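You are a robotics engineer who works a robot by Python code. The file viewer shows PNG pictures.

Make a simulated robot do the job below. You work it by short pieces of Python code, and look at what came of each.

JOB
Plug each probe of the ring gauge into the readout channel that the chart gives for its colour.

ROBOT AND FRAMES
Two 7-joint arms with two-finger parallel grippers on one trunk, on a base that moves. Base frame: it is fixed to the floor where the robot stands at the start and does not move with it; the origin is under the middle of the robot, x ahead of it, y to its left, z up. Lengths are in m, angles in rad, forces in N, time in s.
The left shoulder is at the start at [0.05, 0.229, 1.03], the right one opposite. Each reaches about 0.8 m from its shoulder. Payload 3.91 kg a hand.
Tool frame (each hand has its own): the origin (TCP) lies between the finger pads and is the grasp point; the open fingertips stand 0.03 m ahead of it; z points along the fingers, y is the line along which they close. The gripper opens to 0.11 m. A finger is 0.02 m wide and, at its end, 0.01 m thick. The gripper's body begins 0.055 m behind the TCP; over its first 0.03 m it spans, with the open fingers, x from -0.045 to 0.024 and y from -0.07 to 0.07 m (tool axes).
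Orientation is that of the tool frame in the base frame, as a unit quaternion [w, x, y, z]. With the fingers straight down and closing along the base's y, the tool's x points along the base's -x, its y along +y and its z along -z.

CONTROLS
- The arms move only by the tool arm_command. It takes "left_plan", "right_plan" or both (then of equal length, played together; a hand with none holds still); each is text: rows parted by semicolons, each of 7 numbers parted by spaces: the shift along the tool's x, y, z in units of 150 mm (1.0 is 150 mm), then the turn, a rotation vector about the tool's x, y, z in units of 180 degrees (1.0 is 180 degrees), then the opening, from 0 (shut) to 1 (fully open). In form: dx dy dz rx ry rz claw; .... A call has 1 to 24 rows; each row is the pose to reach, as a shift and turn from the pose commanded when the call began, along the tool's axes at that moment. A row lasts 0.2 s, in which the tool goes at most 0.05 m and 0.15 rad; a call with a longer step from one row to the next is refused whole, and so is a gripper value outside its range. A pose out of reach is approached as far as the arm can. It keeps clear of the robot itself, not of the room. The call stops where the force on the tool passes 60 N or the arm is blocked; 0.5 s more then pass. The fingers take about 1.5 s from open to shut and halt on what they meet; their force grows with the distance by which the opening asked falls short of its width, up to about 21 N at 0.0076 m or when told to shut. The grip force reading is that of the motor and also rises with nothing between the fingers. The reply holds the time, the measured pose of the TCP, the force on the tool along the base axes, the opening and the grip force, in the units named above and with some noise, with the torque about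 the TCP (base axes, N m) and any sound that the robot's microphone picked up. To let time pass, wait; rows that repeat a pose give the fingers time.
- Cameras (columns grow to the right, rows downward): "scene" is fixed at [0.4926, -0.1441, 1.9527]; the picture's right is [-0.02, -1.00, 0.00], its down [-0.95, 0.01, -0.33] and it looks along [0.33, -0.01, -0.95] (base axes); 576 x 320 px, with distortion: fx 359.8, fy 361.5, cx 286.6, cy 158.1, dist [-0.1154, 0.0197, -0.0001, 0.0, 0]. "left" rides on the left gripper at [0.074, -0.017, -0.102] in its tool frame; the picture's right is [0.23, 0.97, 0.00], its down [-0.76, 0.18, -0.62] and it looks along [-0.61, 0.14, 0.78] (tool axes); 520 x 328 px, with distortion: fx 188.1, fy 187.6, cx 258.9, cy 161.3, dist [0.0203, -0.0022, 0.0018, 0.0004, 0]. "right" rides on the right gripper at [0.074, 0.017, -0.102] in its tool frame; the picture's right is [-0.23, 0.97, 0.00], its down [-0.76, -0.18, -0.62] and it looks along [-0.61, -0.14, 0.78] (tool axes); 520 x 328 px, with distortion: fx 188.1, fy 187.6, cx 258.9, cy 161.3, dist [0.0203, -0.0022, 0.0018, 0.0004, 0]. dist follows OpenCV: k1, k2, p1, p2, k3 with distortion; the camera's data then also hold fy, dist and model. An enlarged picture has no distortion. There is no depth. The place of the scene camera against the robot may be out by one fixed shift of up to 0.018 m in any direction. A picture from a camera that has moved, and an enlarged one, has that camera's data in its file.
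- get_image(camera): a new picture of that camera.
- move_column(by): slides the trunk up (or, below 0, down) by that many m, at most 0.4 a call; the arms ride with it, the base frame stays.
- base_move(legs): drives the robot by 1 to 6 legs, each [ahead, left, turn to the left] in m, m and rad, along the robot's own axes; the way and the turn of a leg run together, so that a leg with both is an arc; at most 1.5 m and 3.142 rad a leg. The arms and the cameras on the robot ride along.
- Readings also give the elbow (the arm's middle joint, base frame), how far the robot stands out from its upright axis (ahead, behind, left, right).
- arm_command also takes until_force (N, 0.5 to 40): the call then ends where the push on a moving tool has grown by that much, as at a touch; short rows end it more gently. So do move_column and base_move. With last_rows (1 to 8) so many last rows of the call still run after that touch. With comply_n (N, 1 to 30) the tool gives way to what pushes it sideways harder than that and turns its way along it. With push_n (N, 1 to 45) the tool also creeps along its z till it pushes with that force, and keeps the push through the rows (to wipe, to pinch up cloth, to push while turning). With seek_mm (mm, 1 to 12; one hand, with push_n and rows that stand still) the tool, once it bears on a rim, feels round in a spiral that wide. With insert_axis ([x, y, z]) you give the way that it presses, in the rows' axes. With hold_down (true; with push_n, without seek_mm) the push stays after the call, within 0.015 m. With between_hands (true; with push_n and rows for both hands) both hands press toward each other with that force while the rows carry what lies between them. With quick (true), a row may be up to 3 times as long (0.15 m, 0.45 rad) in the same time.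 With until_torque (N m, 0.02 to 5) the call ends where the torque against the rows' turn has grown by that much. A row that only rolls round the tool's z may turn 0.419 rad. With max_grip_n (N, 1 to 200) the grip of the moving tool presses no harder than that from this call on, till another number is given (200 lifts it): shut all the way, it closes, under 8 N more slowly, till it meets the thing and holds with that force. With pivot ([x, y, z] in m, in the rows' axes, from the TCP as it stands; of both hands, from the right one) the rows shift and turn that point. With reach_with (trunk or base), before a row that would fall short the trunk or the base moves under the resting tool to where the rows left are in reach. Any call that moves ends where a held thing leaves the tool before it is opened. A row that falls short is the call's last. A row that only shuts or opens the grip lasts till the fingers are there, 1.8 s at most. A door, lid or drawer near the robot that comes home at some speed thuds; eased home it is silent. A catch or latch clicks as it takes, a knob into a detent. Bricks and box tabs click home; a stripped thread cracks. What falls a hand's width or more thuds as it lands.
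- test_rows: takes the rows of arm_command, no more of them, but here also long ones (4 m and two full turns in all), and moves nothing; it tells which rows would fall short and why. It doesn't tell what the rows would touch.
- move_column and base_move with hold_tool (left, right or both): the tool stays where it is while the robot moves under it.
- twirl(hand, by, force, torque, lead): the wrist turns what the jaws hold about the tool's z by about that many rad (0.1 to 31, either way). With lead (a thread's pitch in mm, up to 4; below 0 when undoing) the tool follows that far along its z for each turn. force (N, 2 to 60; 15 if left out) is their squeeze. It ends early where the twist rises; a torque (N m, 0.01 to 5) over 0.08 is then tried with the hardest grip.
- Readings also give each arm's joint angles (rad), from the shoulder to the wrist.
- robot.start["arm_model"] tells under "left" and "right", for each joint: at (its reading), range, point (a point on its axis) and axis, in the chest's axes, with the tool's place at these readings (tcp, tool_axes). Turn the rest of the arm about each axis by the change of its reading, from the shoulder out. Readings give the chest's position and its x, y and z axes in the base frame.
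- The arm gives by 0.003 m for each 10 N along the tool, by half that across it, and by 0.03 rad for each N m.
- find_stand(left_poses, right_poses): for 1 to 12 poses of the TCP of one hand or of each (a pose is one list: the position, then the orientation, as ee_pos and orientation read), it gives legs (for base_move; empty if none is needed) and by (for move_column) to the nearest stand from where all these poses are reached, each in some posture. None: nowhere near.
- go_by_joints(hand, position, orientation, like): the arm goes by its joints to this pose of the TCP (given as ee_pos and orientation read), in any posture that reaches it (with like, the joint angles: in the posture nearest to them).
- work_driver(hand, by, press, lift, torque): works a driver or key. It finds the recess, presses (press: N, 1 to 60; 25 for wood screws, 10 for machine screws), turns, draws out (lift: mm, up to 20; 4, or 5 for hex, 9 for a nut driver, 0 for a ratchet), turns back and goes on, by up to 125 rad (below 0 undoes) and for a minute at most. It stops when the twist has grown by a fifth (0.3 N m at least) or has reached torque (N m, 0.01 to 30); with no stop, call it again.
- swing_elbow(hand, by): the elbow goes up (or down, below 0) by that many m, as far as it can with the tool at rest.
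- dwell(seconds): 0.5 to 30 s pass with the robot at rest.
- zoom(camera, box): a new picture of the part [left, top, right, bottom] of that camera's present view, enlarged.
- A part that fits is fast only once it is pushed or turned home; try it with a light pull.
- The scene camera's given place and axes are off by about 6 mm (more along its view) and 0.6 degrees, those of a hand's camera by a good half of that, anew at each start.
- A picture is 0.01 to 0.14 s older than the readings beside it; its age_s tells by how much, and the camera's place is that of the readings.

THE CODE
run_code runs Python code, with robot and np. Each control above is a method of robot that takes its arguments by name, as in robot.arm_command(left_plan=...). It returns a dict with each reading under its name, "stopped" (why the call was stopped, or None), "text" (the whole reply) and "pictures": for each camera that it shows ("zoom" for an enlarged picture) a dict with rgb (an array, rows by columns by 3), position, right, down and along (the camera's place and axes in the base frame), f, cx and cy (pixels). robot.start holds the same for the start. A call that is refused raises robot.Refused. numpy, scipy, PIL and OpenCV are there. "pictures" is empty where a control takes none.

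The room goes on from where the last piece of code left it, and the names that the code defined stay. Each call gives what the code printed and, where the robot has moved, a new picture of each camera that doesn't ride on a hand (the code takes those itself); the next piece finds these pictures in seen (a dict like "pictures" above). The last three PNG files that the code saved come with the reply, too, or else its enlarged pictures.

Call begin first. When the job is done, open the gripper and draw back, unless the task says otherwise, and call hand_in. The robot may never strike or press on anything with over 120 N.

Request:
begin()

```text
The code runs in /workdir/runs/start0.
clock: 0.0
left_ee_pos: [0.2824, 0.0564, 1.1637]
left_orientation: [0.0, -0.001, 1.0, 0.0]
left_contact_force: [-0.3, -0.3, 0.4]
left_moment: [0.0, 0.03, 0.01]
left_finger_gap: 0.1102
left_grip_force: 0.0
left_joint angles: [2.211, 0.365, -1.187, 1.693, -0.824, 2.011, -1.515]
left_elbow: [0.2808, 0.3212, 1.2113]
right_ee_pos: [0.3886, -0.2161, 1.0752]
right_orientation: [0.0, 0.0, 1.0, 0.0]
right_contact_force: [-0.2, 0.3, -0.6]
right_moment: [0.0, -0.01, 0.01]
right_finger_gap: 0.1102
right_grip_force: 0.1
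right_joint angles: [2.023, 0.836, -1.365, 1.791, -1.119, 2.011, -2.051]
right_elbow: [0.2482, -0.4467, 1.1287]
trunk travel left (down, up): [-0.25, 0.253]
robot x, y, heading: [-0.0021, 0.0003, 0.001]
stands out: [0.434, 0.295, 0.387, 0.513]
chest position: [-0.0001, 0.0004, 1.0303]
chest axes: [[1.0, 0.0, 0.0], [0.0, 1.0, 0.0], [0.0, 0.0, 1.0]]
at 0 s; pictures: scene
```

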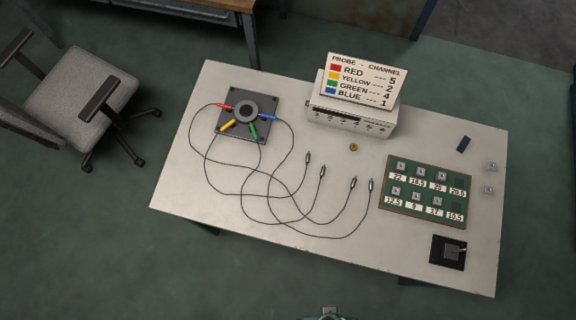

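```python
from PIL import Image
import cv2
print(robot.start.keys())
print(robot.start['arm_model'])
for k,v in robot.start['pictures']['scene'].items():
    if k!='rgb': print(k,v)
def save(p,name):
    Image.fromarray(p['rgb'] if isinstance(p,dict) else p).save(name)
z=robot.zoom(camera='scene',box=[170,70,390,250]); save(z['pictures']['zoom'],'z1.png')
z2=robot.zoom(camera='scene',box=[295,45,415,155]); save(z2['pictures']['zoom'],'z2.png')
z3=robot.zoom(camera='scene',box=[280,130,390,220]); save(z3['pictures']['zoom'],'z3.png')
print(z['text'])
for k,v in z['pictures']['zoom'].items():
    print(k,v if k!='rgb' else v.shape)
```

```text
dict_keys(['stopped', 'text', 'clock', 'left_ee_pos', 'left_orientation', 'left_contact_force', 'left_moment', 'left_finger_gap', 'left_grip_force', 'left_joint angles', 'left_elbow', 'right_ee_pos', 'right_orientation', 'right_contact_force', 'right_moment', 'right_finger_gap', 'right_grip_force', 'right_joint angles', 'right_elbow', 'trunk travel left (down, up)', 'robot x, y, heading', 'stands out', 'chest position', 'chest axes', 'pictures', 'arm_model'])
{'left': {'at': [2.21098, 0.36408, -1.18665, 1.69332, -0.82449, 2.00992, -1.5146], 'range': [[-1.15192, 2.96706], [-0.40143, 2.56563], [-2.56563, 2.56563], [0.03491, 2.51327], [-2.86234, 2.86234], [-2.00713, 2.00713], [-3.00197, 3.00197]], 'point': [[0.05, 0.1646, 0.0], [0.05, 0.229, 0.0], [0.1197, 0.2621, 0.0519], [0.2831, 0.3221, 0.183], [0.2932, 0.2403, 0.2362], [0.2828, 0.056, 0.323], [0.2828, 0.0559, 0.268]], 'axis': [[0.0, -1.0, 0.0], [-0.5974, 0.0, 0.802], [-0.7494, -0.3561, -0.5582], [0.6608, -0.3501, -0.6638], [0.051, 0.9034, -0.4257], [0.9984, -0.056, 0.0007], [-0.0007, 0.0007, 1.0]], 'slides': [False, False, False, False, False, False, False], 'tcp': [0.2829, 0.0559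, 0.133], 'tool_axes': [[-1.0, -0.0002, -0.0007], [-0.0002, 1.0, -0.0007], [0.0007, -0.0007, -1.0]]}, 'right': {'at': [2.02371, 0.83549, -1.3652, 1.79053, -1.11823, 2.00992, -2.05146], 'range': [[-1.15192, 2.96706], [-0.40143, 2.56563], [-2.56563, 2.56563], [0.03491, 2.51327], [-2.86234, 2.86234], [-2.00713, 2.00713], [-3.00197, 3.00197]], 'point': [[0.05, -0.1646, 0.0], [0.05, -0.229, 0.0], [0.1061, -0.298, 0.0273], [0.2483, -0.4458, 0.101], [0.3027, -0.3803, 0.1498], [0.388, -0.2166, 0.2365], [0.388, -0.2166, 0.1815]], 'axis': [[0.0, -1.0, 0.0], [0.4376, 0.0, -0.8992], [0.6032, -0.7416, 0.2935], [-0.5645, -0.137, 0.814], [0.4184, 0.8025, 0.4252], [-0.8867, 0.4623, 0.0001], [0.0, 0.0001, -1.0]], 'slides': [False, False, False, False, False, False, False], 'tcp': [0.388, -0.2166, 0.0465], 'tool_axes': [[-1.0, 0.0, 0.0], [0.0, 1.0, 0.0001], [0.0, 0.0001, -1.0]]}}
position [ 0.4926 -0.1441  1.9527]
right [-0.0153 -0.9999  0.    ]
down [-0.9455  0.0144 -0.3253]
along [ 0.3252 -0.005  -0.9456]
f 359.8
cx 286.6
cy 158.1
fy 361.5
dist [-1.154e-01  1.970e-02 -1.000e-04  0.000e+00  0.000e+00]
model radial
age_s 0.034
1.75 times; it has an f, cx and cy of its own
position [ 0.4926 -0.1441  1.9527]
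right [-0.0153 -0.9999  0.    ]
down [-0.9455  0.0144 -0.3253]
along [ 0.3252 -0.005  -0.9456]
f 630.1
cx 300.0
cy 156.5
age_s 0.034
rgb (320, 576, 3)
at 0 s; pictures: z1.png, z2.png, z3.png
```

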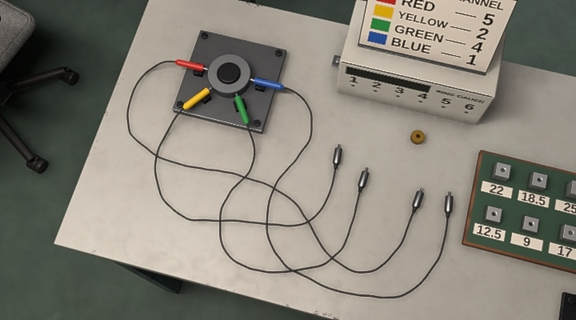

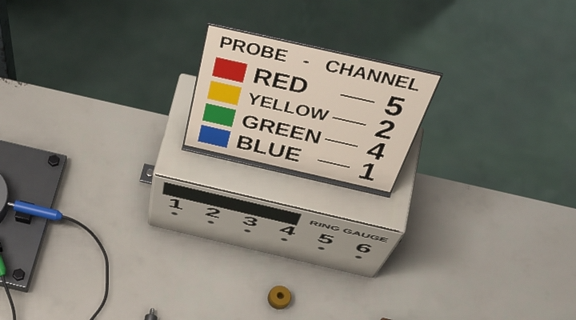

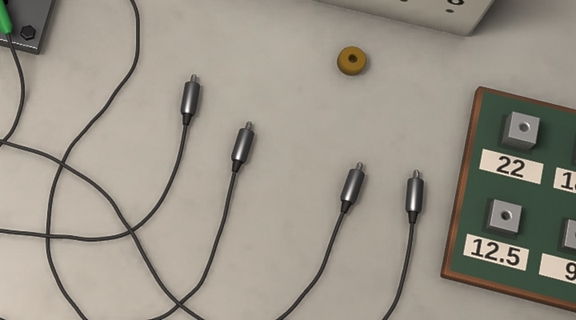

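```python
def zoom(cam,box,name,scale=2):
    z=robot.zoom(camera=cam,box=box)['pictures']['zoom']
    im=Image.fromarray(z['rgb'])
    if scale!=1: im=im.resize((im.width*scale,im.height*scale),Image.LANCZOS)
    im.save(name); return z
a=zoom('scene',[180,95,300,185],'z1.png')
b=zoom('scene',[200,155,320,230],'z2.png')
c=zoom('scene',[260,165,385,245],'z3.png')
```

```text
at 0 s; pictures: z1.png, z2.png, z3.png
```

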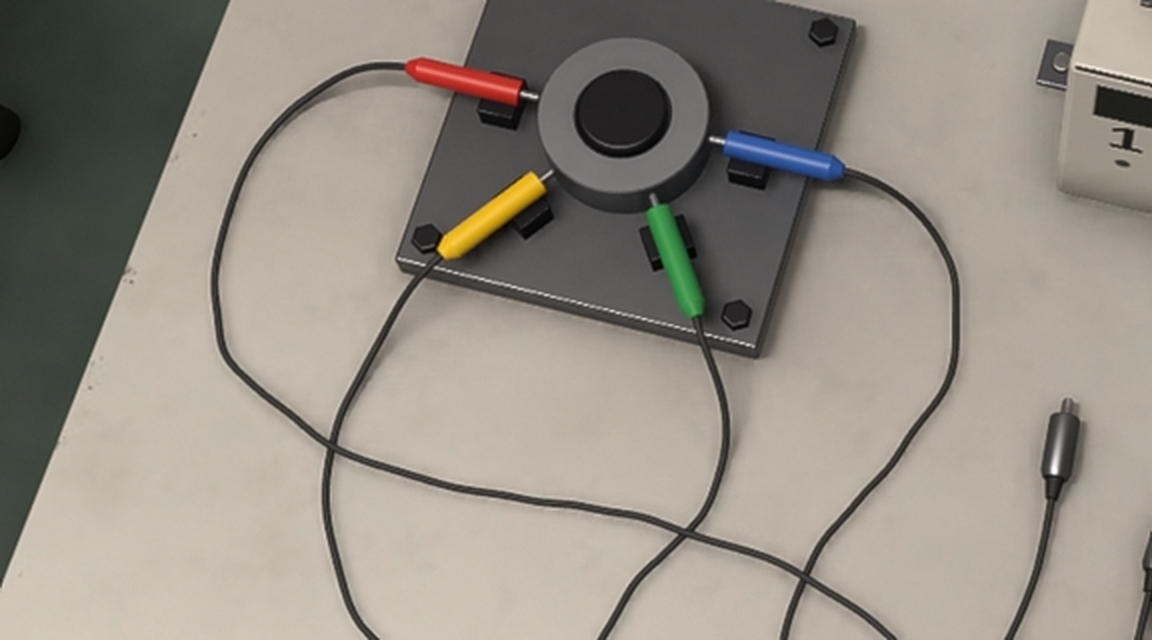

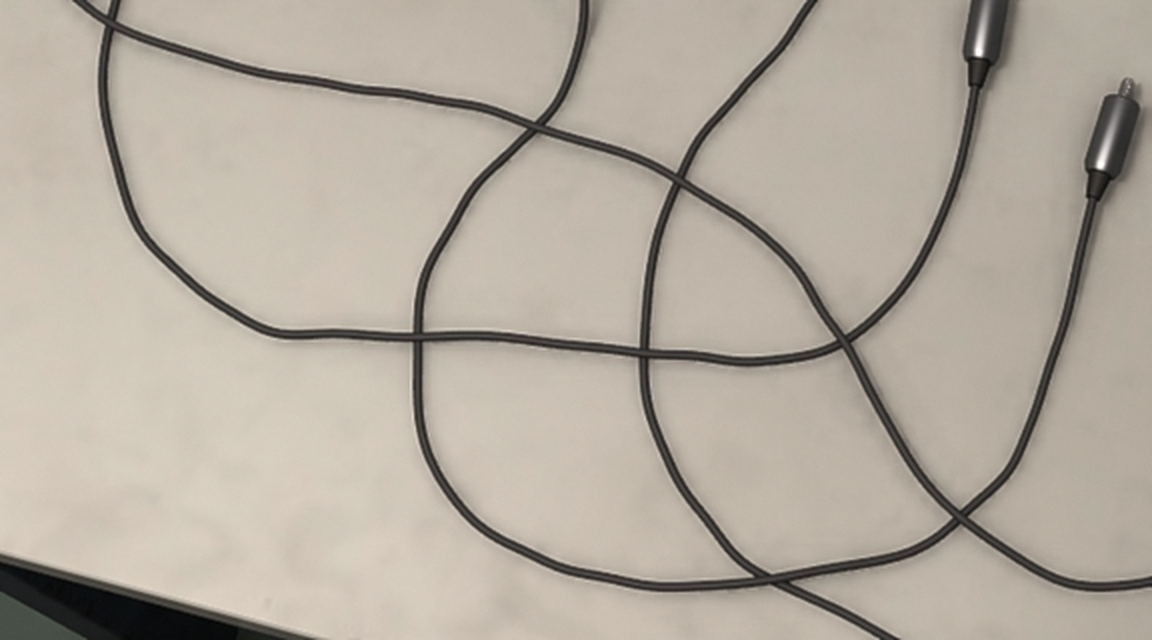

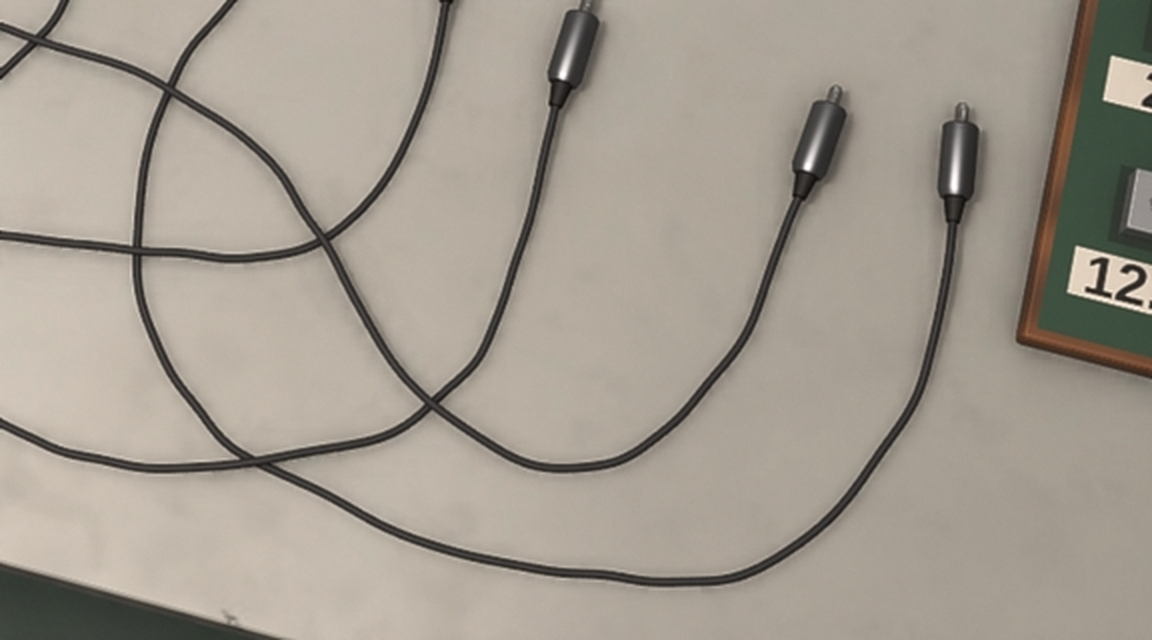

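```python
from scipy.spatial.transform import Rotation as Rot
def ray(p,u,v):
    f=p['f']; fy=p.get('fy',f)
    if 'dist' in p and p['dist'] is not None:
        K=np.array([[f,0,p['cx']],[0,fy,p['cy']],[0,0,1.]])
        x,y=cv2.undistortPoints(np.array([[[u,v]]],float),K,np.array(p['dist'],float))[0,0]
    else:
        x=(u-p['cx'])/f; y=(v-p['cy'])/fy
    d=x*np.array(p['right'])+y*np.array(p['down'])+np.array(p['along'])
    return np.array(p['position']),d/np.linalg.norm(d)
def onz(p,u,v,z):
    o,d=ray(p,u,v); return o+d*(z-o[2])/d[2]
def proj(p,X):
    X=np.array(X,float)-np.array(p['position'])
    c=np.array([X@p['right'],X@p['down'],X@p['along']])
    f=p['f']; fy=p.get('fy',f)
    K=np.array([[f,0,p['cx']],[0,fy,p['cy']],[0,0,1.]])
    D=np.array(p['dist'],float) if 'dist' in p and p['dist'] is not None else np.zeros(5)
    return cv2.projectPoints(c.reshape(1,1,3),np.zeros(3),np.zeros(3),K,D)[0].ravel()
def tri(rays):
    A=np.zeros((3,3)); b=np.zeros(3)
    for o,d in rays:
        M=np.eye(3)-np.outer(d,d); A+=M; b+=M@o
    X=np.linalg.solve(A,b)
    return X,[float(np.linalg.norm(np.cross(X-o,d))) for o,d in rays]
np.set_printoptions(precision=4,suppress=True)
S0=robot.start['pictures']['scene']
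for z in (0.7,0.75,0.8,0.9):
    print(z,[onz(S0,u,v,z) for u,v in [(149,207),(495,297),(508,130),(206,59),(308,158),(371,185),(345,130)]])
L=robot.get_image(camera='left')['pictures']['left']; R=robot.get_image(camera='right')['pictures']['right']
def save2(p,name,s=2):
    im=Image.fromarray(p['rgb']); im.resize((im.width*s,im.height*s),Image.LANCZOS).save(name)
save2(L,'l.png'); save2(R,'r.png')
```

```text
0.7 [array([0.7465, 0.3452, 0.7   ]), array([ 0.4119, -0.8566,  0.7   ]), array([ 1.0272, -1.0308,  0.7   ]), array([1.3594, 0.1757, 0.7   ]), array([ 0.9226, -0.2296,  0.7   ]), array([ 0.8164, -0.4542,  0.7   ]), array([ 1.0323, -0.3742,  0.7   ])]
0.75 [array([0.7364, 0.3257, 0.75  ]), array([ 0.4151, -0.8282,  0.75  ]), array([ 1.0059, -0.9954,  0.75  ]), array([1.3248, 0.1629, 0.75  ]), array([ 0.9054, -0.2261,  0.75  ]), array([ 0.8035, -0.4418,  0.75  ]), array([ 1.0108, -0.365 ,  0.75  ])]
0.8 [array([0.7262, 0.3061, 0.8   ]), array([ 0.4183, -0.7998,  0.8   ]), array([ 0.9846, -0.96  ,  0.8   ]), array([1.2902, 0.1501, 0.8   ]), array([ 0.8883, -0.2227,  0.8   ]), array([ 0.7906, -0.4295,  0.8   ]), array([ 0.9892, -0.3558,  0.8   ])]
0.9 [array([0.706 , 0.2671, 0.9   ]), array([ 0.4248, -0.7429,  0.9   ]), array([ 0.9419, -0.8892,  0.9   ]), array([1.221 , 0.1246, 0.9   ]), array([ 0.8539, -0.2159,  0.9   ]), array([ 0.7647, -0.4047,  0.9   ]), array([ 0.9462, -0.3375,  0.9   ])]
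at 0 s; pictures: l.png, r.png
```

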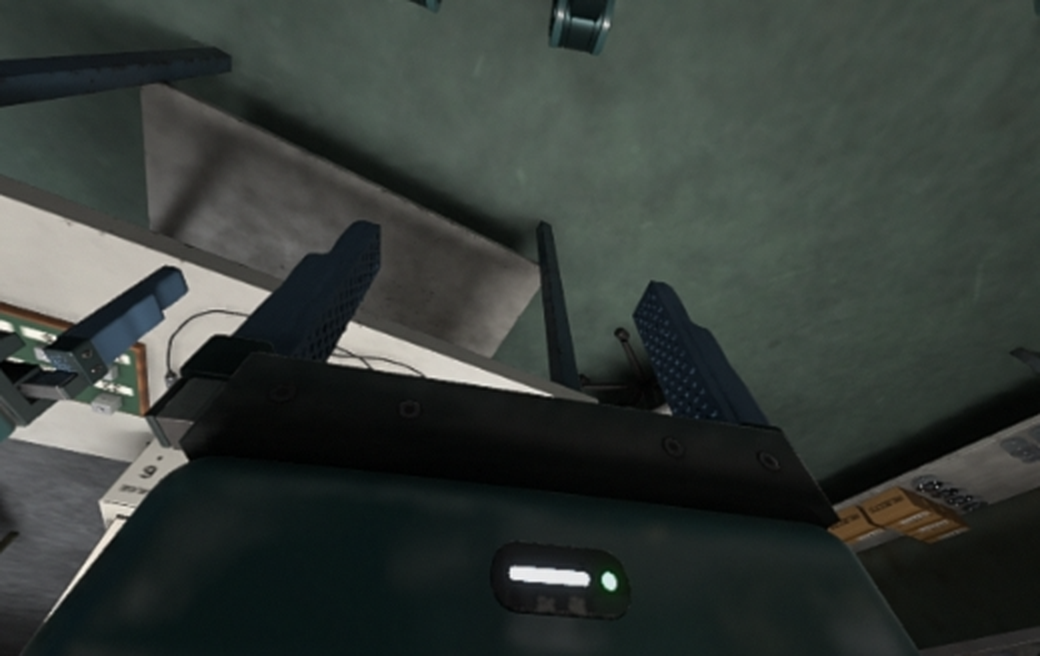

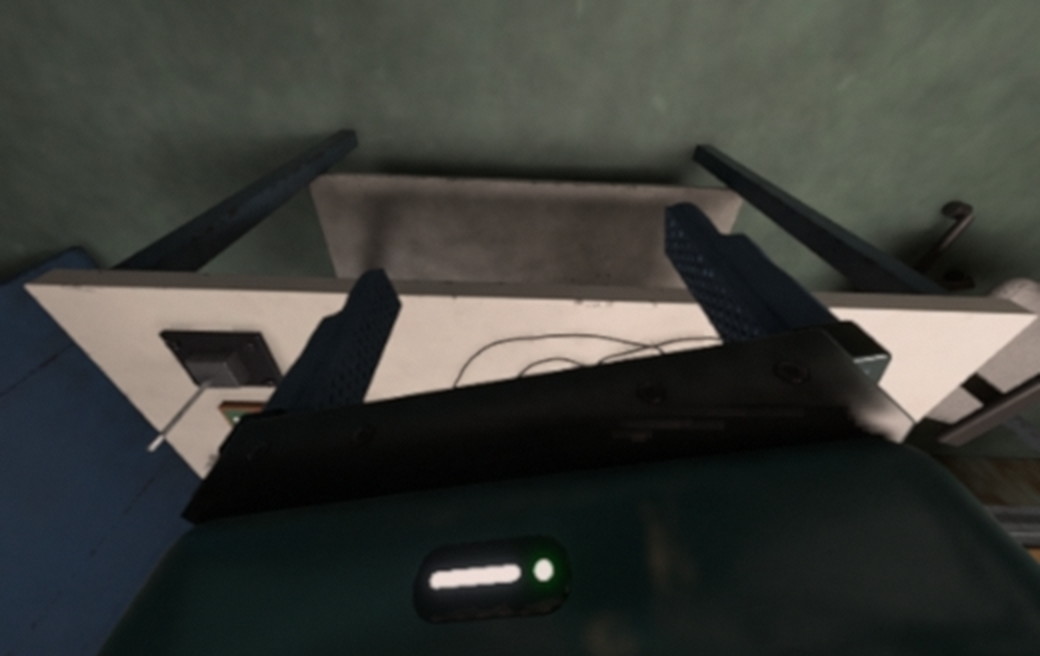

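```python
print(tri([ray(S0,495,297),ray(R,12.5,143.5)]))
print(tri([ray(S0,149,207),ray(R,518.5,158)]))
z=zoom('scene',[300,95,400,155],'z1.png')
print({k:v for k,v in R.items() if k!='rgb'})
```

```text
(array([ 0.4203, -0.7915,  0.8137]), [0.001144225276313264, 0.0011442252763132468])
(array([0.7125, 0.3011, 0.8307]), [0.010195704401340289, 0.010195704401340277])
{'position': array([ 0.3156, -0.1998,  1.1774]), 'right': array([0.2266, 0.974 , 0.0003]), 'down': array([ 0.762 , -0.1774,  0.6228]), 'along': array([ 0.6067, -0.1409, -0.7824]), 'f': 188.1, 'cx': 258.9, 'cy': 161.3, 'fy': 187.6, 'dist': array([ 0.0203, -0.0022,  0.0018,  0.0004,  0.    ]), 'model': 'radial', 'age_s': 0.024}
at 0 s; pictures: z1.png
```

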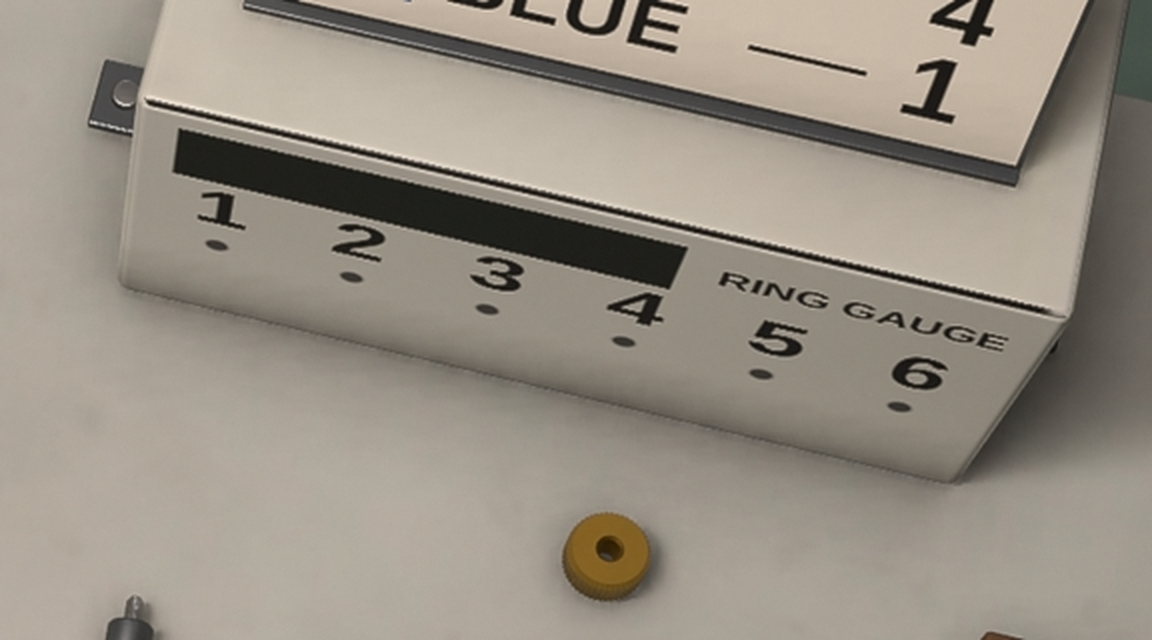

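```python
ZT=0.82
zf=z
A=onz(zf,120/2,286/2,ZT); B=onz(zf,955/2,484/2,ZT)
print(A,B,np.linalg.norm(B-A))
e=(B-A)/np.linalg.norm(B-A); n=np.array([-e[1],e[0],0]); print('e',e,'n in',n,np.arctan2(n[1],n[0]))
def onplane(p,u,v,P,n):
    o,d=ray(p,u,v); return o+d*((P-o)@n)/(d@n)
for uv in [(217,245),(352,277),(487,309),(623,342),(761,374),(899,407),(146,100),(1066,316)]:
    print(onplane(zf,uv[0]/2,uv[1]/2,A,n))
print('nut',onz(zf,609/2,548/2,ZT+0.015))
for uv in [(149,207),(495,297),(508,130),(206,59)]: print('corner',onz(S0,*uv,ZT))
zp=robot.zoom(camera='scene',box=[280,130,390,220])['pictures']['zoom']
for a,b,c in [((194,75),(192,86),(188,113)),((250,122),(247,132),(239,160)),((361,162),(357,172),(347,200)),((416,170),(416,181),(413,210))]:
    print([onz(zp,*q,ZT+0.007) for q in (a,b,c)])
```

```text
[ 1.0146 -0.2247  0.82  ] [ 0.9408 -0.4904  0.82  ] 0.2757379198525526
e [-0.2674 -0.9636 -0.    ] n in [ 0.9636 -0.2674  0.    ] -0.27073375775486785
[ 1.0069 -0.2524  0.8664]
[ 0.9953 -0.2943  0.8662]
[ 0.9837 -0.336   0.8661]
[ 0.9721 -0.3778  0.8655]
[ 0.9604 -0.4199  0.8658]
[ 0.9488 -0.4618  0.8655]
[ 1.0145 -0.2251  0.9503]
[ 0.9414 -0.4885  0.9492]
nut [ 0.9149 -0.3745  0.835 ]
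corner [0.7222 0.2983 0.82  ]
corner [ 0.4196 -0.7884  0.82  ]
corner [ 0.976  -0.9458  0.82  ]
corner [1.2763 0.145  0.82  ]
[array([ 0.9032, -0.2252,  0.827 ]), array([ 0.8923, -0.223 ,  0.827 ]), array([ 0.8656, -0.2183,  0.827 ])]
[array([ 0.8558, -0.2757,  0.827 ]), array([ 0.8461, -0.2725,  0.827 ]), array([ 0.8192, -0.2638,  0.827 ])]
[array([ 0.8156, -0.3761,  0.827 ]), array([ 0.8061, -0.3717,  0.827 ]), array([ 0.7797, -0.3605,  0.827 ])]
[array([ 0.8071, -0.4261,  0.827 ]), array([ 0.7967, -0.4251,  0.827 ]), array([ 0.7694, -0.4199,  0.827 ])]
at 0 s; pictures: 011_zoom.png
```

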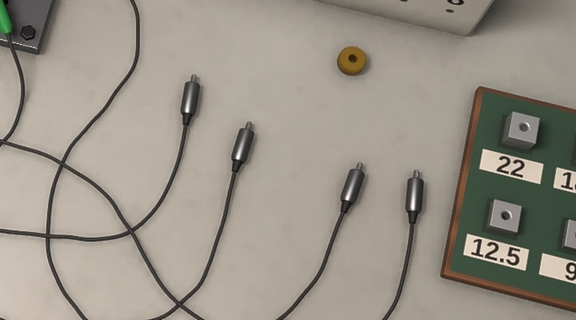

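```python
def q2R(q): return Rot.from_quat([q[1],q[2],q[3],q[0]]).as_matrix()
def R2q(R):
    x,y,z,w=Rot.from_matrix(R).as_quat(); return [float(w),float(x),float(y),float(z)]
def toolR(head,tilt,top=True):
    # tilt from straight down toward heading; top: camera on the far/upper side
    f=np.array([np.cos(head),np.sin(head),0]); up=np.array([0,0,1.])
    z=np.sin(tilt)*f-np.cos(tilt)*up
    x=np.cos(tilt)*f+np.sin(tilt)*up
    if not top: x=-x
    return np.column_stack([x,np.cross(z,x),z])
HEAD=-0.2712
N=np.array([np.cos(HEAD),np.sin(HEAD),0]); E=np.array([N[1],-N[0],0]); U=np.array([0,0,1.])
def T(a,r,z): return a*N+r*E+z*U
def toT(X): X=np.array(X); return np.array([X@N,X@E,X[2]])
for uv in [(290,27),(220,5),(280,20),(302,22)]: print('wheel',onz(L,*uv,0.05))
Rw=toolR(HEAD,np.radians(45))
poses=[list(T(0.99,-0.026,0.885))+R2q(Rw),list(T(0.99,0.148,0.885))+R2q(Rw),list(T(0.85,0.2,0.85))+R2q(Rw),list(T(0.89,-0.02,0.85))+R2q(Rw)]
poses=[[float(x) for x in p] for p in poses]
print(robot.find_stand(right_poses=poses)['text'])
print(robot.find_stand(left_poses=poses)['text'])
```

```text
wheel [0.2367 0.2117 0.05  ]
wheel [ 0.2327 -0.1536  0.05  ]
wheel [0.2208 0.152  0.05  ]
wheel [0.203 0.265 0.05 ]
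legs: [[0.3, 0.0, 0.0]]
by: 0.0
legs: [[0.225, -0.3, 0.0], [0.0, 0.0, -0.524]]
by: 0.0
at 0 s; pictures: scene
```

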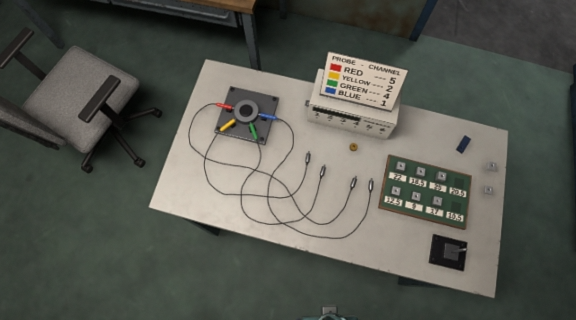

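```python
r=robot.base_move(legs=[[0,0,-0.272],[0.27,0.0,0]])
print(r['text'])
```

```text
clock: 3.1
left_ee_pos: [0.5476, -0.0956, 1.1622]
left_orientation: [0.0, 0.137, 0.991, -0.001]
left_contact_force: [0.2, 0.3, 0.7]
left_moment: [-0.03, -0.01, -0.05]
left_finger_gap: 0.1102
left_grip_force: 0.0
left_joint angles: [2.211, 0.365, -1.187, 1.693, -0.824, 2.011, -1.515]
left_elbow: [0.6192, 0.1643, 1.2115]
right_ee_pos: [0.5746, -0.3873, 1.0755]
right_orientation: [-0.001, 0.137, 0.991, 0.0]
right_contact_force: [0.8, -0.4, 0.3]
right_moment: [0.04, -0.01, 0.04]
right_finger_gap: 0.1102
right_grip_force: 0.1
right_joint angles: [2.025, 0.836, -1.365, 1.791, -1.119, 2.011, -2.051]
right_elbow: [0.3781, -0.5692, 1.1308]
trunk travel left (down, up): [-0.25, 0.253]
robot x, y, heading: [0.2566, -0.072, -0.272]
stands out: [0.434, 0.295, 0.387, 0.512]
chest position: [0.2602, -0.0729, 1.0295]
chest axes: [[0.9625, -0.2713, -0.0003], [0.2713, 0.9625, 0.0], [0.0003, -0.0001, 1.0]]
at 3 s; pictures: scene
```

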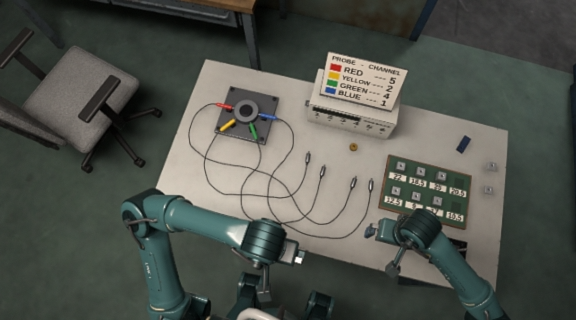

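```python
from scipy.optimize import least_squares
AM=robot.start['arm_model']
last=r
def fk(hand,q,st=None,pts=False):
    st=st or last
    m=AM[hand]; Rm=np.eye(3); t=np.zeros(3); P=[]
    for i in range(7):
        p=np.array(m['point'][i]); a=np.array(m['axis'][i]); a=a/np.linalg.norm(a)
        P.append(Rm@p+t)
        Ri=Rot.from_rotvec(a*(q[i]-m['at'][i])).as_matrix()
        t=Rm@(p-Ri@p)+t; Rm=Rm@Ri
    C=np.array(st['chest axes']).T; c=np.array(st['chest position'])
    pos=C@(Rm@np.array(m['tcp'])+t)+c; Rt=C@Rm@np.array(m['tool_axes']).T
    if pts: return pos,Rt,[C@p+c for p in P]
    return pos,Rt
print(fk('right',r['right_joint angles']))
def ik(hand,pos,Rt,n=30,seed=0):
    rg=np.array(AM[hand]['range']); rs=np.random.RandomState(seed); out=[]
    mid=rg.mean(1); half=(rg[:,1]-rg[:,0])/2
    def res(q):
        p,Rr=fk(hand,q)
        return np.r_[(p-pos)*10,Rot.from_matrix(Rr@Rt.T).as_rotvec()*3,0.02*((q-mid)/half)**3]
    for k in range(n):
        s=least_squares(res,mid+half*rs.uniform(-.8,.8,7),bounds=(rg[:,0],rg[:,1]),max_nfev=80)
        if np.linalg.norm(s.fun[:6])<0.01 and not any(np.abs(s.x-o).max()<0.3 for o in out): out.append(s.x)
    return out
for P in [T(0.80,0.08,1.0),T(0.99,-0.026,0.885),T(0.85,0.2,0.85)]:
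    print(P)
    for q in ik('right',P,Rw,12): print('  ',q,toT(fk('right',q,pts=True)[2][3]))
```

```text
(array([ 0.5747, -0.387 ,  1.0763]), array([[-0.9623,  0.2721,  0.001 ],
       [ 0.2721,  0.9623, -0.0014],
       [-0.0013, -0.0011, -1.    ]]))
[ 0.7493 -0.2914  1.    ]
   [ 2.0058  0.5151 -1.7334  1.8827 -1.9725  1.3548  1.4339] [0.5738 0.3662 1.1442]
   [ 0.8579 -0.4014 -0.2047  1.8828  2.727   2.0071  0.0628] [0.5473 0.1056 0.8586]
   [ 1.9589  0.5207 -1.6792  1.8829  1.1427 -1.3935 -1.7247] [0.5779 0.3676 1.1329]
[ 0.9608 -0.2402  0.885 ]
   [ 1.6001 -0.1535 -1.718   0.6068 -2.051   0.9757  0.9642] [0.623  0.1638 1.0353]
   [ 1.5307 -0.1505 -1.5052  0.6072  0.8921 -1.035  -2.2227] [0.623  0.1646 1.0185]
[ 0.7654 -0.4204  0.85  ]
   [ 1.4894  0.8251 -1.611   1.8467 -2.3811  1.1322  1.2211] [0.5429 0.4447 1.0103]
   [ 0.5681 -0.3322  0.1678  1.8469  2.8623  1.5671 -0.2459] [0.4946 0.1324 0.7921]
   [ 0.5549 -0.2318  0.0843  1.8468 -0.2027 -1.5918  2.9971] [0.4957 0.1607 0.7831]
   [ 1.4228  0.8251 -1.5267  1.8468  0.7416 -1.1638 -1.9574] [0.5413 0.4447 0.9971]
at 3 s; pictures: none, as the robot has not moved
```

```python
last=robot.base_move(legs=[[0.01,0.10,0]])
print(last['text'])
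Ro=toolR(HEAD-np.radians(60),np.radians(65))
for P in [T(0.85,-0.17,0.97),T(0.80,-0.2,1.0)]:
    print(P)
    for q in ik('left',P,Ro,12): print('  ',q,toT(fk('left',q,pts=True)[2][3]))
for P in [T(0.80,0.12,1.0),T(0.99,-0.026,0.885),T(0.99,0.15,0.885)]:
    print(P)
    for q in ik('right',P,Rw,8): print('  ',q,toT(fk('right',q,pts=True)[2][3]))
```

```text
clock: 4.7
left_ee_pos: [0.5832, -0.0018, 1.1629]
left_orientation: [0.0, 0.137, 0.991, -0.001]
left_contact_force: [0.5, -0.1, -0.9]
left_moment: [0.0, 0.01, 0.02]
left_finger_gap: 0.1102
left_grip_force: 0.1
left_joint angles: [2.211, 0.365, -1.187, 1.693, -0.824, 2.009, -1.515]
left_elbow: [0.6579, 0.2504, 1.2127]
right_ee_pos: [0.6104, -0.2945, 1.0769]
right_orientation: [-0.001, 0.137, 0.991, 0.0]
right_contact_force: [-0.4, -0.1, -1.1]
right_moment: [-0.02, -0.02, -0.02]
right_finger_gap: 0.1102
right_grip_force: 0.2
right_joint angles: [2.025, 0.836, -1.365, 1.791, -1.119, 2.011, -2.051]
right_elbow: [0.4117, -0.4782, 1.1298]
trunk travel left (down, up): [-0.25, 0.253]
robot x, y, heading: [0.2973, 0.0174, -0.276]
stands out: [0.434, 0.295, 0.387, 0.513]
chest position: [0.2947, 0.0213, 1.0306]
chest axes: [[0.9625, -0.2714, 0.0001], [0.2714, 0.9625, 0.0003], [-0.0002, -0.0003, 1.0]]
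[ 0.8645 -0.0639  0.97  ]
   [ 1.3336  0.7699 -1.1827  1.6872 -1.4658  0.6946 -0.2705] [ 0.5604 -0.53    0.9828]
   [ 1.7193  0.804  -1.7118  1.6871  2.0512 -0.4238  2.7183] [ 0.557 -0.537  1.062]
   [ 0.8329  0.2738 -0.2873  1.687   1.134  -1.3599  2.7439] [ 0.5642 -0.4059  0.8431]
[ 0.8243 -0.0216  1.    ]
   [ 1.3499  0.9388 -1.1297  1.8948 -1.4473  0.7344 -0.1757] [ 0.5247 -0.5671  0.9958]
   [ 1.8555  0.9753 -1.7669  1.8947  2.033  -0.4461  2.8108] [ 0.5135 -0.5732  1.0805]
   [ 0.8122  0.4133 -0.2542  1.8946  1.2399 -1.414   2.8874] [ 0.5503 -0.4475  0.8481]
[ 0.7386 -0.3299  1.    ]
   [ 1.8727  0.9639 -1.5756  2.0379 -2.0047  1.3414  1.122 ] [0.5111 0.3737 1.0878]
   [ 1.8532  0.9639 -1.5527  2.0381  1.131  -1.3516 -2.0242] [0.512  0.3737 1.0846]
   [-0.6925  2.3168  0.8583  2.0383  1.3098 -0.97   -1.8734] [0.4781 0.3478 1.1926]
[ 0.9608 -0.2402  0.885 ]
   [ 1.6295  0.209  -1.7296  1.0286 -2.1053  0.9826  1.0408] [0.6343 0.1758 1.0454]
   [ 1.0198 -0.3218 -0.0205  1.0288  2.8239  1.2953  0.1843] [0.5887 0.0322 0.8937]
   [ 1.5358  0.2151 -1.544   1.0288  0.9043 -1.0607 -2.163 ] [0.6342 0.1775 1.0203]
[ 0.9136 -0.4097  0.885 ]
   [ 1.566   0.6155 -1.6006  1.1828 -2.0644  0.9025  0.7481] [0.5915 0.2934 1.0286]
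   [ 1.0562 -0.2813  0.5306  1.1831  2.7548  1.3069 -0.3692] [0.5979 0.0543 0.8976]
   [ 1.0112 -0.1903  0.366   1.1829 -0.26   -1.3398  2.8745] [0.5967 0.079  0.8841]
   [ 1.5476  0.6157 -1.5674  1.1831  1.06   -0.916  -2.4023] [0.5914 0.2934 1.0244]
at 5 s; pictures: scene
```

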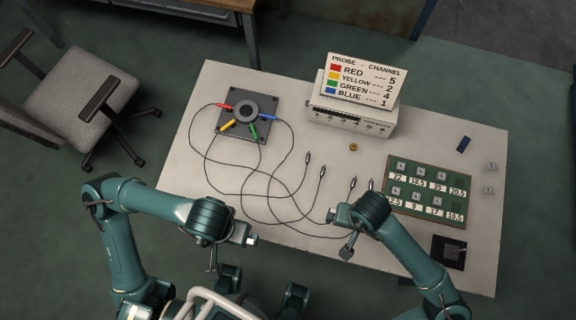

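```python
def fl(x): return [float(v) for v in x]
def brief(r,h='right'):
    print(h,'T',toT(r[h+'_ee_pos']),'F',toT(r[h+'_contact_force']),'gap',r[h+'_finger_gap'],'grip',r[h+'_grip_force'],'q',r[h+'_joint angles'],'stopped',r['stopped'])
last=robot.go_by_joints(hand='left',position=fl(T(0.76,-0.22,1.08)),orientation=R2q(Ro),like=[1.6,0.95,-1.3,1.9,-1.45,0.8,-0.2]); brief(last,'left')
last=robot.go_by_joints(hand='right',position=fl(T(0.80,0.12,1.05)),orientation=R2q(Rw),like=[1.9,0.96,-1.58,2.04,-2.0,1.4,1.12]); brief(last)
def pic(c,name=None,s=2):
    p=robot.get_image(camera=c)['pictures'][c]
    if name: save2(p,name,s)
    return p
L=pic('left','l.png'); R=pic('right','r.png')
```

```text
left T [ 0.7599 -0.2214  1.0814] F [ 0.1767  0.2622 -0.4   ] gap 0.1102 grip 0.1 q [2.039, 1.075, -1.7, 1.972, -1.044, 0.623, -0.23] stopped None
right T [0.8009 0.1202 1.0495] F [-0.2195 -0.0428 -0.2   ] gap 0.1102 grip 0.1 q [1.918, 0.93, -1.463, 1.965, -1.902, 1.442, 1.038] stopped None
at 11 s; pictures: scene, l.png, r.png
```

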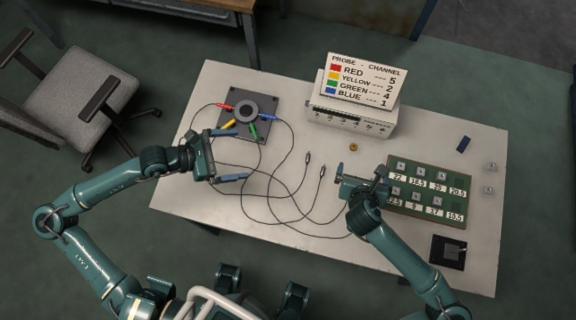

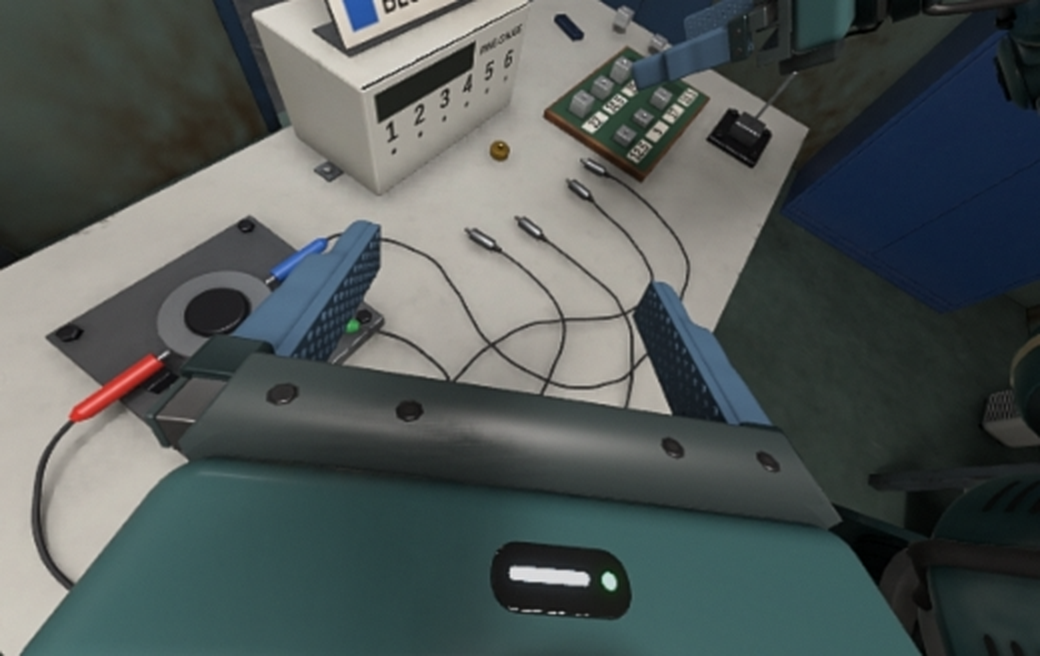

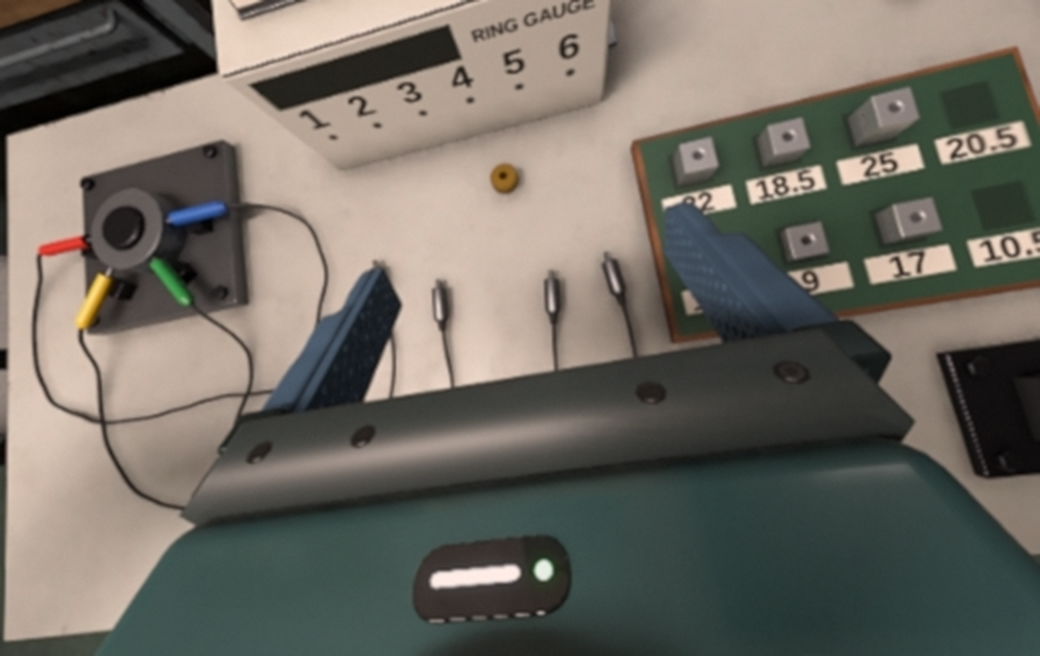

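```python
GR={'left':1.0,'right':1.0}
def pose(h,st=None):
    st=st or last
    return np.array(st[h+'_ee_pos'],float),q2R(st[h+'_orientation'])
def rows_to(h,pos=None,Rt=None,grip=None,step=0.03,rstep=0.1,hold=0,n=None,d=None):
    p0,R0=pose(h)
    if d is None: d=np.zeros(3) if pos is None else np.array(pos)-p0
    rv=np.zeros(3) if Rt is None else Rot.from_matrix(R0.T@Rt).as_rotvec()
    dl=R0.T@d
    g=GR[h] if grip is None else grip
    n=n or int(max(1,np.ceil(np.linalg.norm(dl)/step),np.ceil(np.linalg.norm(rv)/rstep)))
    rows=[' '.join('%.5f'%v for v in np.r_[dl*k/n/0.15,rv*k/n/np.pi,g]) for k in range(1,n+1)]
    rows+= [rows[-1]]*hold
    return '; '.join(rows),g
def move(h,pos=None,Rt=None,grip=None,step=0.03,rstep=0.1,hold=0,n=None,d=None,quiet=False,**kw):
    global last
    plan,g=rows_to(h,pos,Rt,grip,step,rstep,hold,n,d)
    last=robot.arm_command(**{h+'_plan':plan},**kw); GR[h]=g
    if not quiet: brief(last,h)
    return last
def zoomat(cam,X,w,name=None,scale=2,base=None):
    base=base or pic(cam)
    u,v=proj(base,X); H,W=base['rgb'].shape[:2]; hh=w*H/W
    l=min(max(u-w/2,0),W-w); t=min(max(v-hh/2,0),H-hh)
    z=robot.zoom(camera=cam,box=[float(l),float(t),float(l+w),float(t+hh)])['pictures']['zoom']
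    z['st']=dict((k,last[k]) for k in last if k not in('pictures','text')); z['cam']=cam
    if name: save2(z,name,scale)
    return z
v1=zoomat('left',T(1.037,0.08,0.866),110,'z1.png')
v2=zoomat('right',T(1.037,0.08,0.866),150,'z2.png')
v3=zoomat('left',pose('right')[0],110,'z3.png')
print({k:v for k,v in v1.items() if k not in('rgb','st')})
```

```text
{'position': array([0.7921, 0.0714, 1.1897]), 'right': array([-0.9192, -0.335 ,  0.207 ]), 'down': array([-0.3929,  0.8153, -0.4253]), 'along': array([-0.0264, -0.4722, -0.8811]), 'f': 893.8, 'cx': 435.4, 'cy': 687.5, 'age_s': 0.043, 'cam': 'left'}
at 11 s; pictures: z1.png, z2.png, z3.png
```

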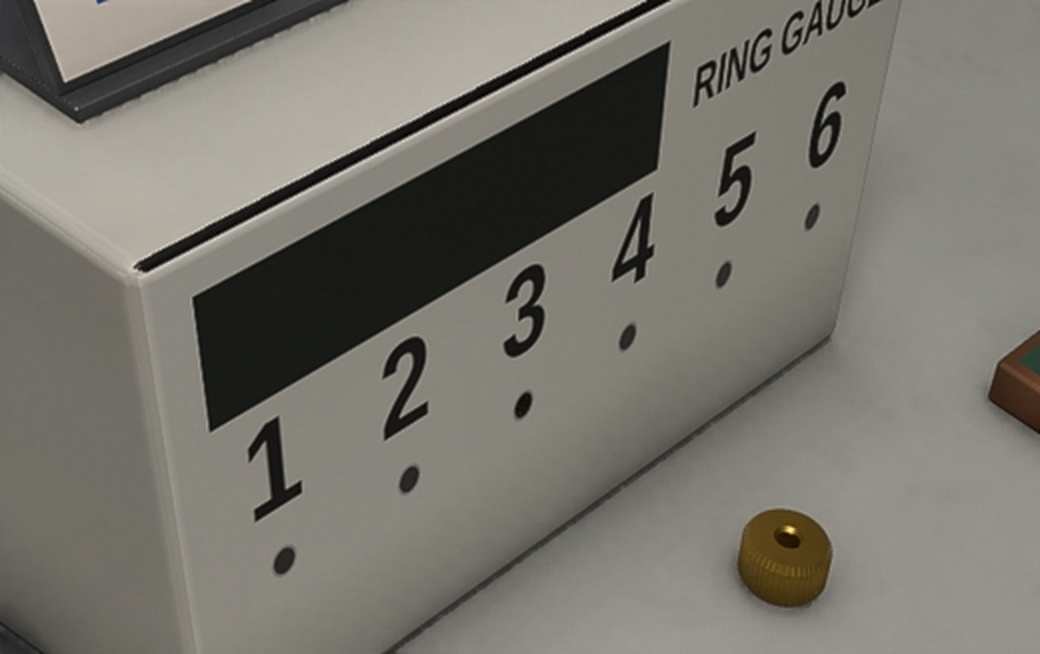

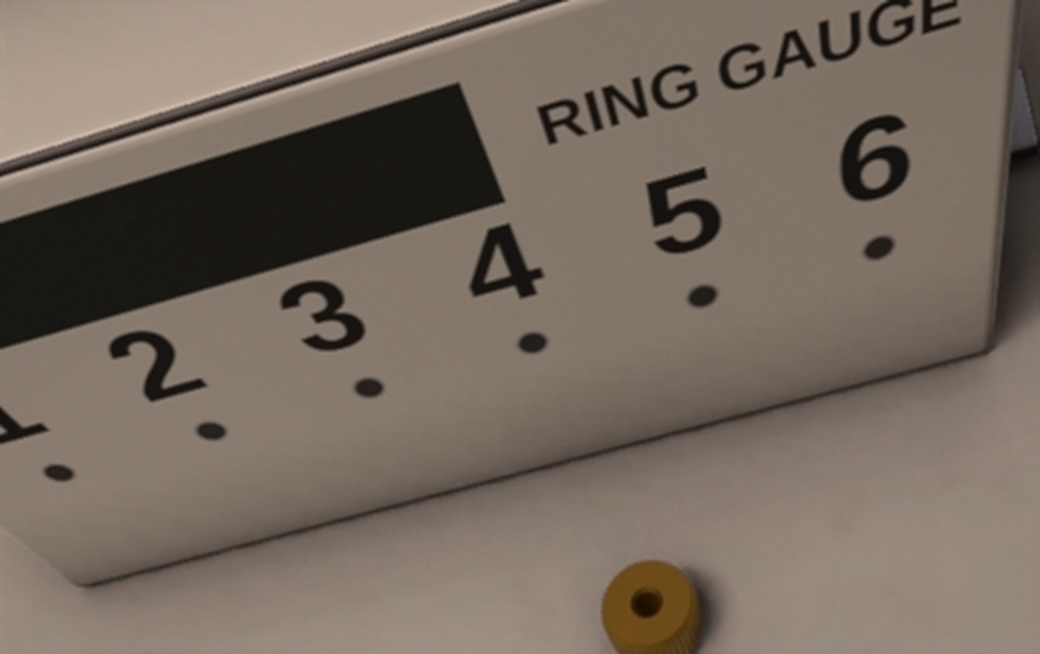

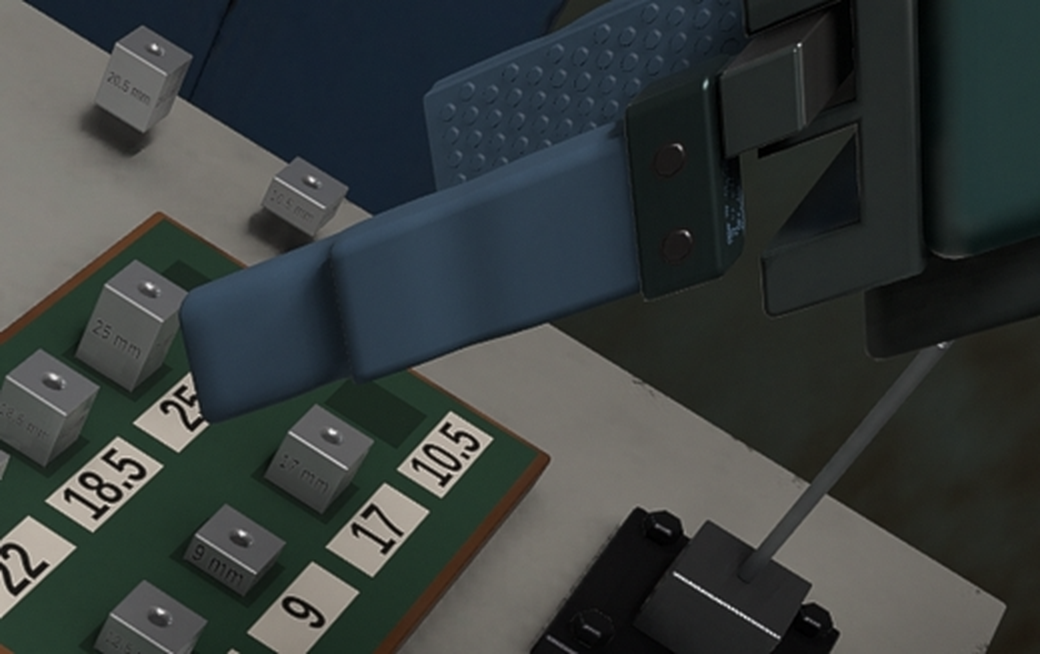

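```python
from scipy import ndimage as ndi
def blob(p,u,v,rad=14):
    g=p['rgb'].astype(float).mean(2); H,W=g.shape
    for it in range(2):
        u0,v0=int(round(u)),int(round(v))
        if u0-rad<0 or v0-rad<0 or u0+rad>=W or v0+rad>=H: return None
        w=g[v0-rad:v0+rad+1,u0-rad:u0+rad+1]
        bg=np.percentile(w,75); 
        c=ndi.gaussian_filter(w,1.0)[rad-4:rad+5,rad-4:rad+5].min()
        m=w<(bg+c)/2
        lab,nn=ndi.label(m)
        if nn==0 or bg-c<15: return None
        cs=np.array(ndi.center_of_mass(m,lab,range(1,nn+1)))
        k=np.argmin(np.linalg.norm(cs-rad,axis=1))
        v=v0-rad+cs[k][0]; u=u0-rad+cs[k][1]
    return np.array([u,v])
OBS=[]
zf['cam']='scene'
for p,uvs in [(v1,[(284,561),(409,479),(523,405),(628,337),(724,274),(812,216)]),(v2,[(59,473),(211,431),(369,387),(533,343),(703,296),(879,247)]),(zf,[(217,245),(352,277),(487,309),(623,342),(761,374),(899,407)])]:
    for k,(u,v) in enumerate(uvs):
        b=blob(p,u/2,v/2,12); OBS.append((p,k,b))
for k in range(6):
    X,e_=tri([ray(p,*b) for p,kk,b in OBS if kk==k and p['cam']!='scene']); X2,e2=tri([ray(p,*b) for p,kk,b in OBS if kk==k])
    print(k+1,toT(X),np.array(e_),toT(X2),np.array(e2))
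```

```text
1 [ 1.0081 -0.0412  0.8834] [0.0051 0.0051] [ 1.0173 -0.0352  0.8814] [0.0109 0.0087 0.0149]
2 [1.0087 0.001  0.8828] [0.0051 0.0051] [1.0182 0.0074 0.8802] [0.0107 0.009  0.0146]
3 [1.0093 0.0433 0.8821] [0.0051 0.0051] [1.0192 0.0503 0.8788] [0.0106 0.0091 0.0143]
4 [1.0098 0.0856 0.8815] [0.0052 0.0052] [1.0204 0.0934 0.8771] [0.0105 0.0093 0.0138]
5 [1.0105 0.1282 0.8807] [0.0052 0.0052] [1.0218 0.1371 0.8752] [0.0104 0.0093 0.0131]
6 [1.0111 0.171  0.88  ] [0.0052 0.0052] [1.0232 0.1812 0.8731] [0.0105 0.0091 0.0124]
at 11 s; pictures: none, as the robot has not moved
```

```python
SK=np.array([T(1.012,-0.038+0.0427*k,0.880) for k in range(6)])
def find_sockets(p,tol=0.011):
    g=ndi.gaussian_filter(p['rgb'].astype(float).mean(2),0.6)
    bg=ndi.grey_closing(g,size=(41,41))
    m=g<bg*0.72
    lab,nn=ndi.label(m); out={}
    cands=[]
    for i,sl in enumerate(ndi.find_objects(lab)):
        yy,xx=np.nonzero(lab[sl]==i+1); 
        if len(yy)<12: continue
        if sl[0].start==0 or sl[1].start==0 or sl[0].stop==g.shape[0] or sl[1].stop==g.shape[1]: continue
        C=np.cov(np.vstack([xx,yy])); ar=4*np.pi*np.sqrt(max(np.linalg.det(C),1e-9))
        if len(yy)/ar<0.93: continue
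        cands.append((xx.mean()+sl[1].start,yy.mean()+sl[0].start,len(yy)))
    for k in range(6):
        if (SK[k]-p['position'])@p['along']<0.02: continue
        c=proj(p,SK[k]); a=proj(p,SK[k]+0.003*E)-c; b=proj(p,SK[k]+0.003*U)-c
        area=np.pi*abs(a[0]*b[1]-a[1]*b[0])
        best=None
        for u,v,A_ in cands:
            o,d=ray(p,u,v); dist=np.linalg.norm(np.cross(SK[k]-o,d))
            if dist<tol and 0.5<A_/area<2.2 and (best is None or dist<best[0]): best=(dist,u,v)
        if best: out[k]=np.array(best[1:])
    return out
print(find_sockets(v1),find_sockets(v2))
def observe(cam,groups=((0,1,2),(3,4,5)),tol=0.011):
    base=pic(cam); got=[]
    for gk in groups:
        uv=np.array([proj(base,SK[k]) for k in gk])
        w=max(90,np.ptp(uv[:,0])+40,(np.ptp(uv[:,1])+35)*520/328)
        z=zoomat(cam,SK[list(gk)].mean(0),min(w,300),base=base)
        for k,b in find_sockets(z,tol).items():
            if k in gk: OBS.append((z,k,b)); got.append(k+1)
    print(cam,'saw',got); return base
def rollR(Rt,a): return Rt@Rot.from_rotvec([0,0,a]).as_matrix()
for (a_,r_,z_,hd,tl,ro) in [(0.88,0.08,0.97,0,50,0),(0.90,0.06,0.93,0,70,0),(0.90,0.14,0.95,20,60,0.4),(0.90,0.0,0.96,-15,55,-0.4),(0.93,0.06,0.95,0,42,0)]:
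    move('right',T(a_,r_,z_),rollR(toolR(HEAD+np.radians(hd),np.radians(tl)),ro),hold=1)
    R=observe('right')
save2(R,'r.png')
```

```text
{0: array([141.7949, 279.8205]), 1: array([204.2718, 239.2718]), 2: array([261.1099, 202.1648]), 3: array([313.3974, 168.1154]), 4: array([361.3913, 136.7681]), 5: array([405.6833, 107.95  ])} {0: array([ 29.066 , 235.9906]), 1: array([105.0909, 215.0818]), 2: array([184.0248, 193.4628]), 3: array([265.848, 171.008]), 4: array([350.7907, 147.8062]), 5: array([439.0511, 123.5036])}
right T [0.879  0.0811 0.9693] F [ 0.0696 -0.1231  0.5   ] gap 0.1102 grip 0.0 q [1.733, 0.749, -1.581, 1.789, -2.211, 1.23, 1.152] stopped None
right saw [1, 2, 3, 4, 5, 6]
right T [0.8997 0.0574 0.9292] F [-0.9207  0.0484 -0.8   ] gap 0.1102 grip 0.1 q [1.534, 0.721, -1.639, 1.848, -2.848, 1.122, 1.492] stopped None
right saw [1, 2, 3, 4, 5, 6]
right T [0.9012 0.1422 0.9527] F [-0.1927  0.0536 -0.7   ] gap 0.1102 grip 0.1 q [1.632, 1.014, -1.6, 1.742, -2.089, 0.649, 1.058] stopped None
right saw [1, 2, 3, 4, 5, 6]
right T [ 0.9    -0.0001  0.9598] F [ 0.3426  0.1123 -0.3   ] gap 0.1102 grip 0.1 q [1.81, 0.38, -1.77, 1.593, -2.32, 1.4, 1.189] stopped None
right saw [1, 2, 3, 4, 5, 6]
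right T [0.9299 0.0598 0.9491] F [1.729  0.2458 0.6   ] gap 0.1102 grip 0.1 q [1.747, 0.564, -1.644, 1.447, -2.014, 1.162, 0.991] stopped None
right saw [1, 2, 3, 4, 5, 6]
at 19 s; pictures: scene, r.png
```

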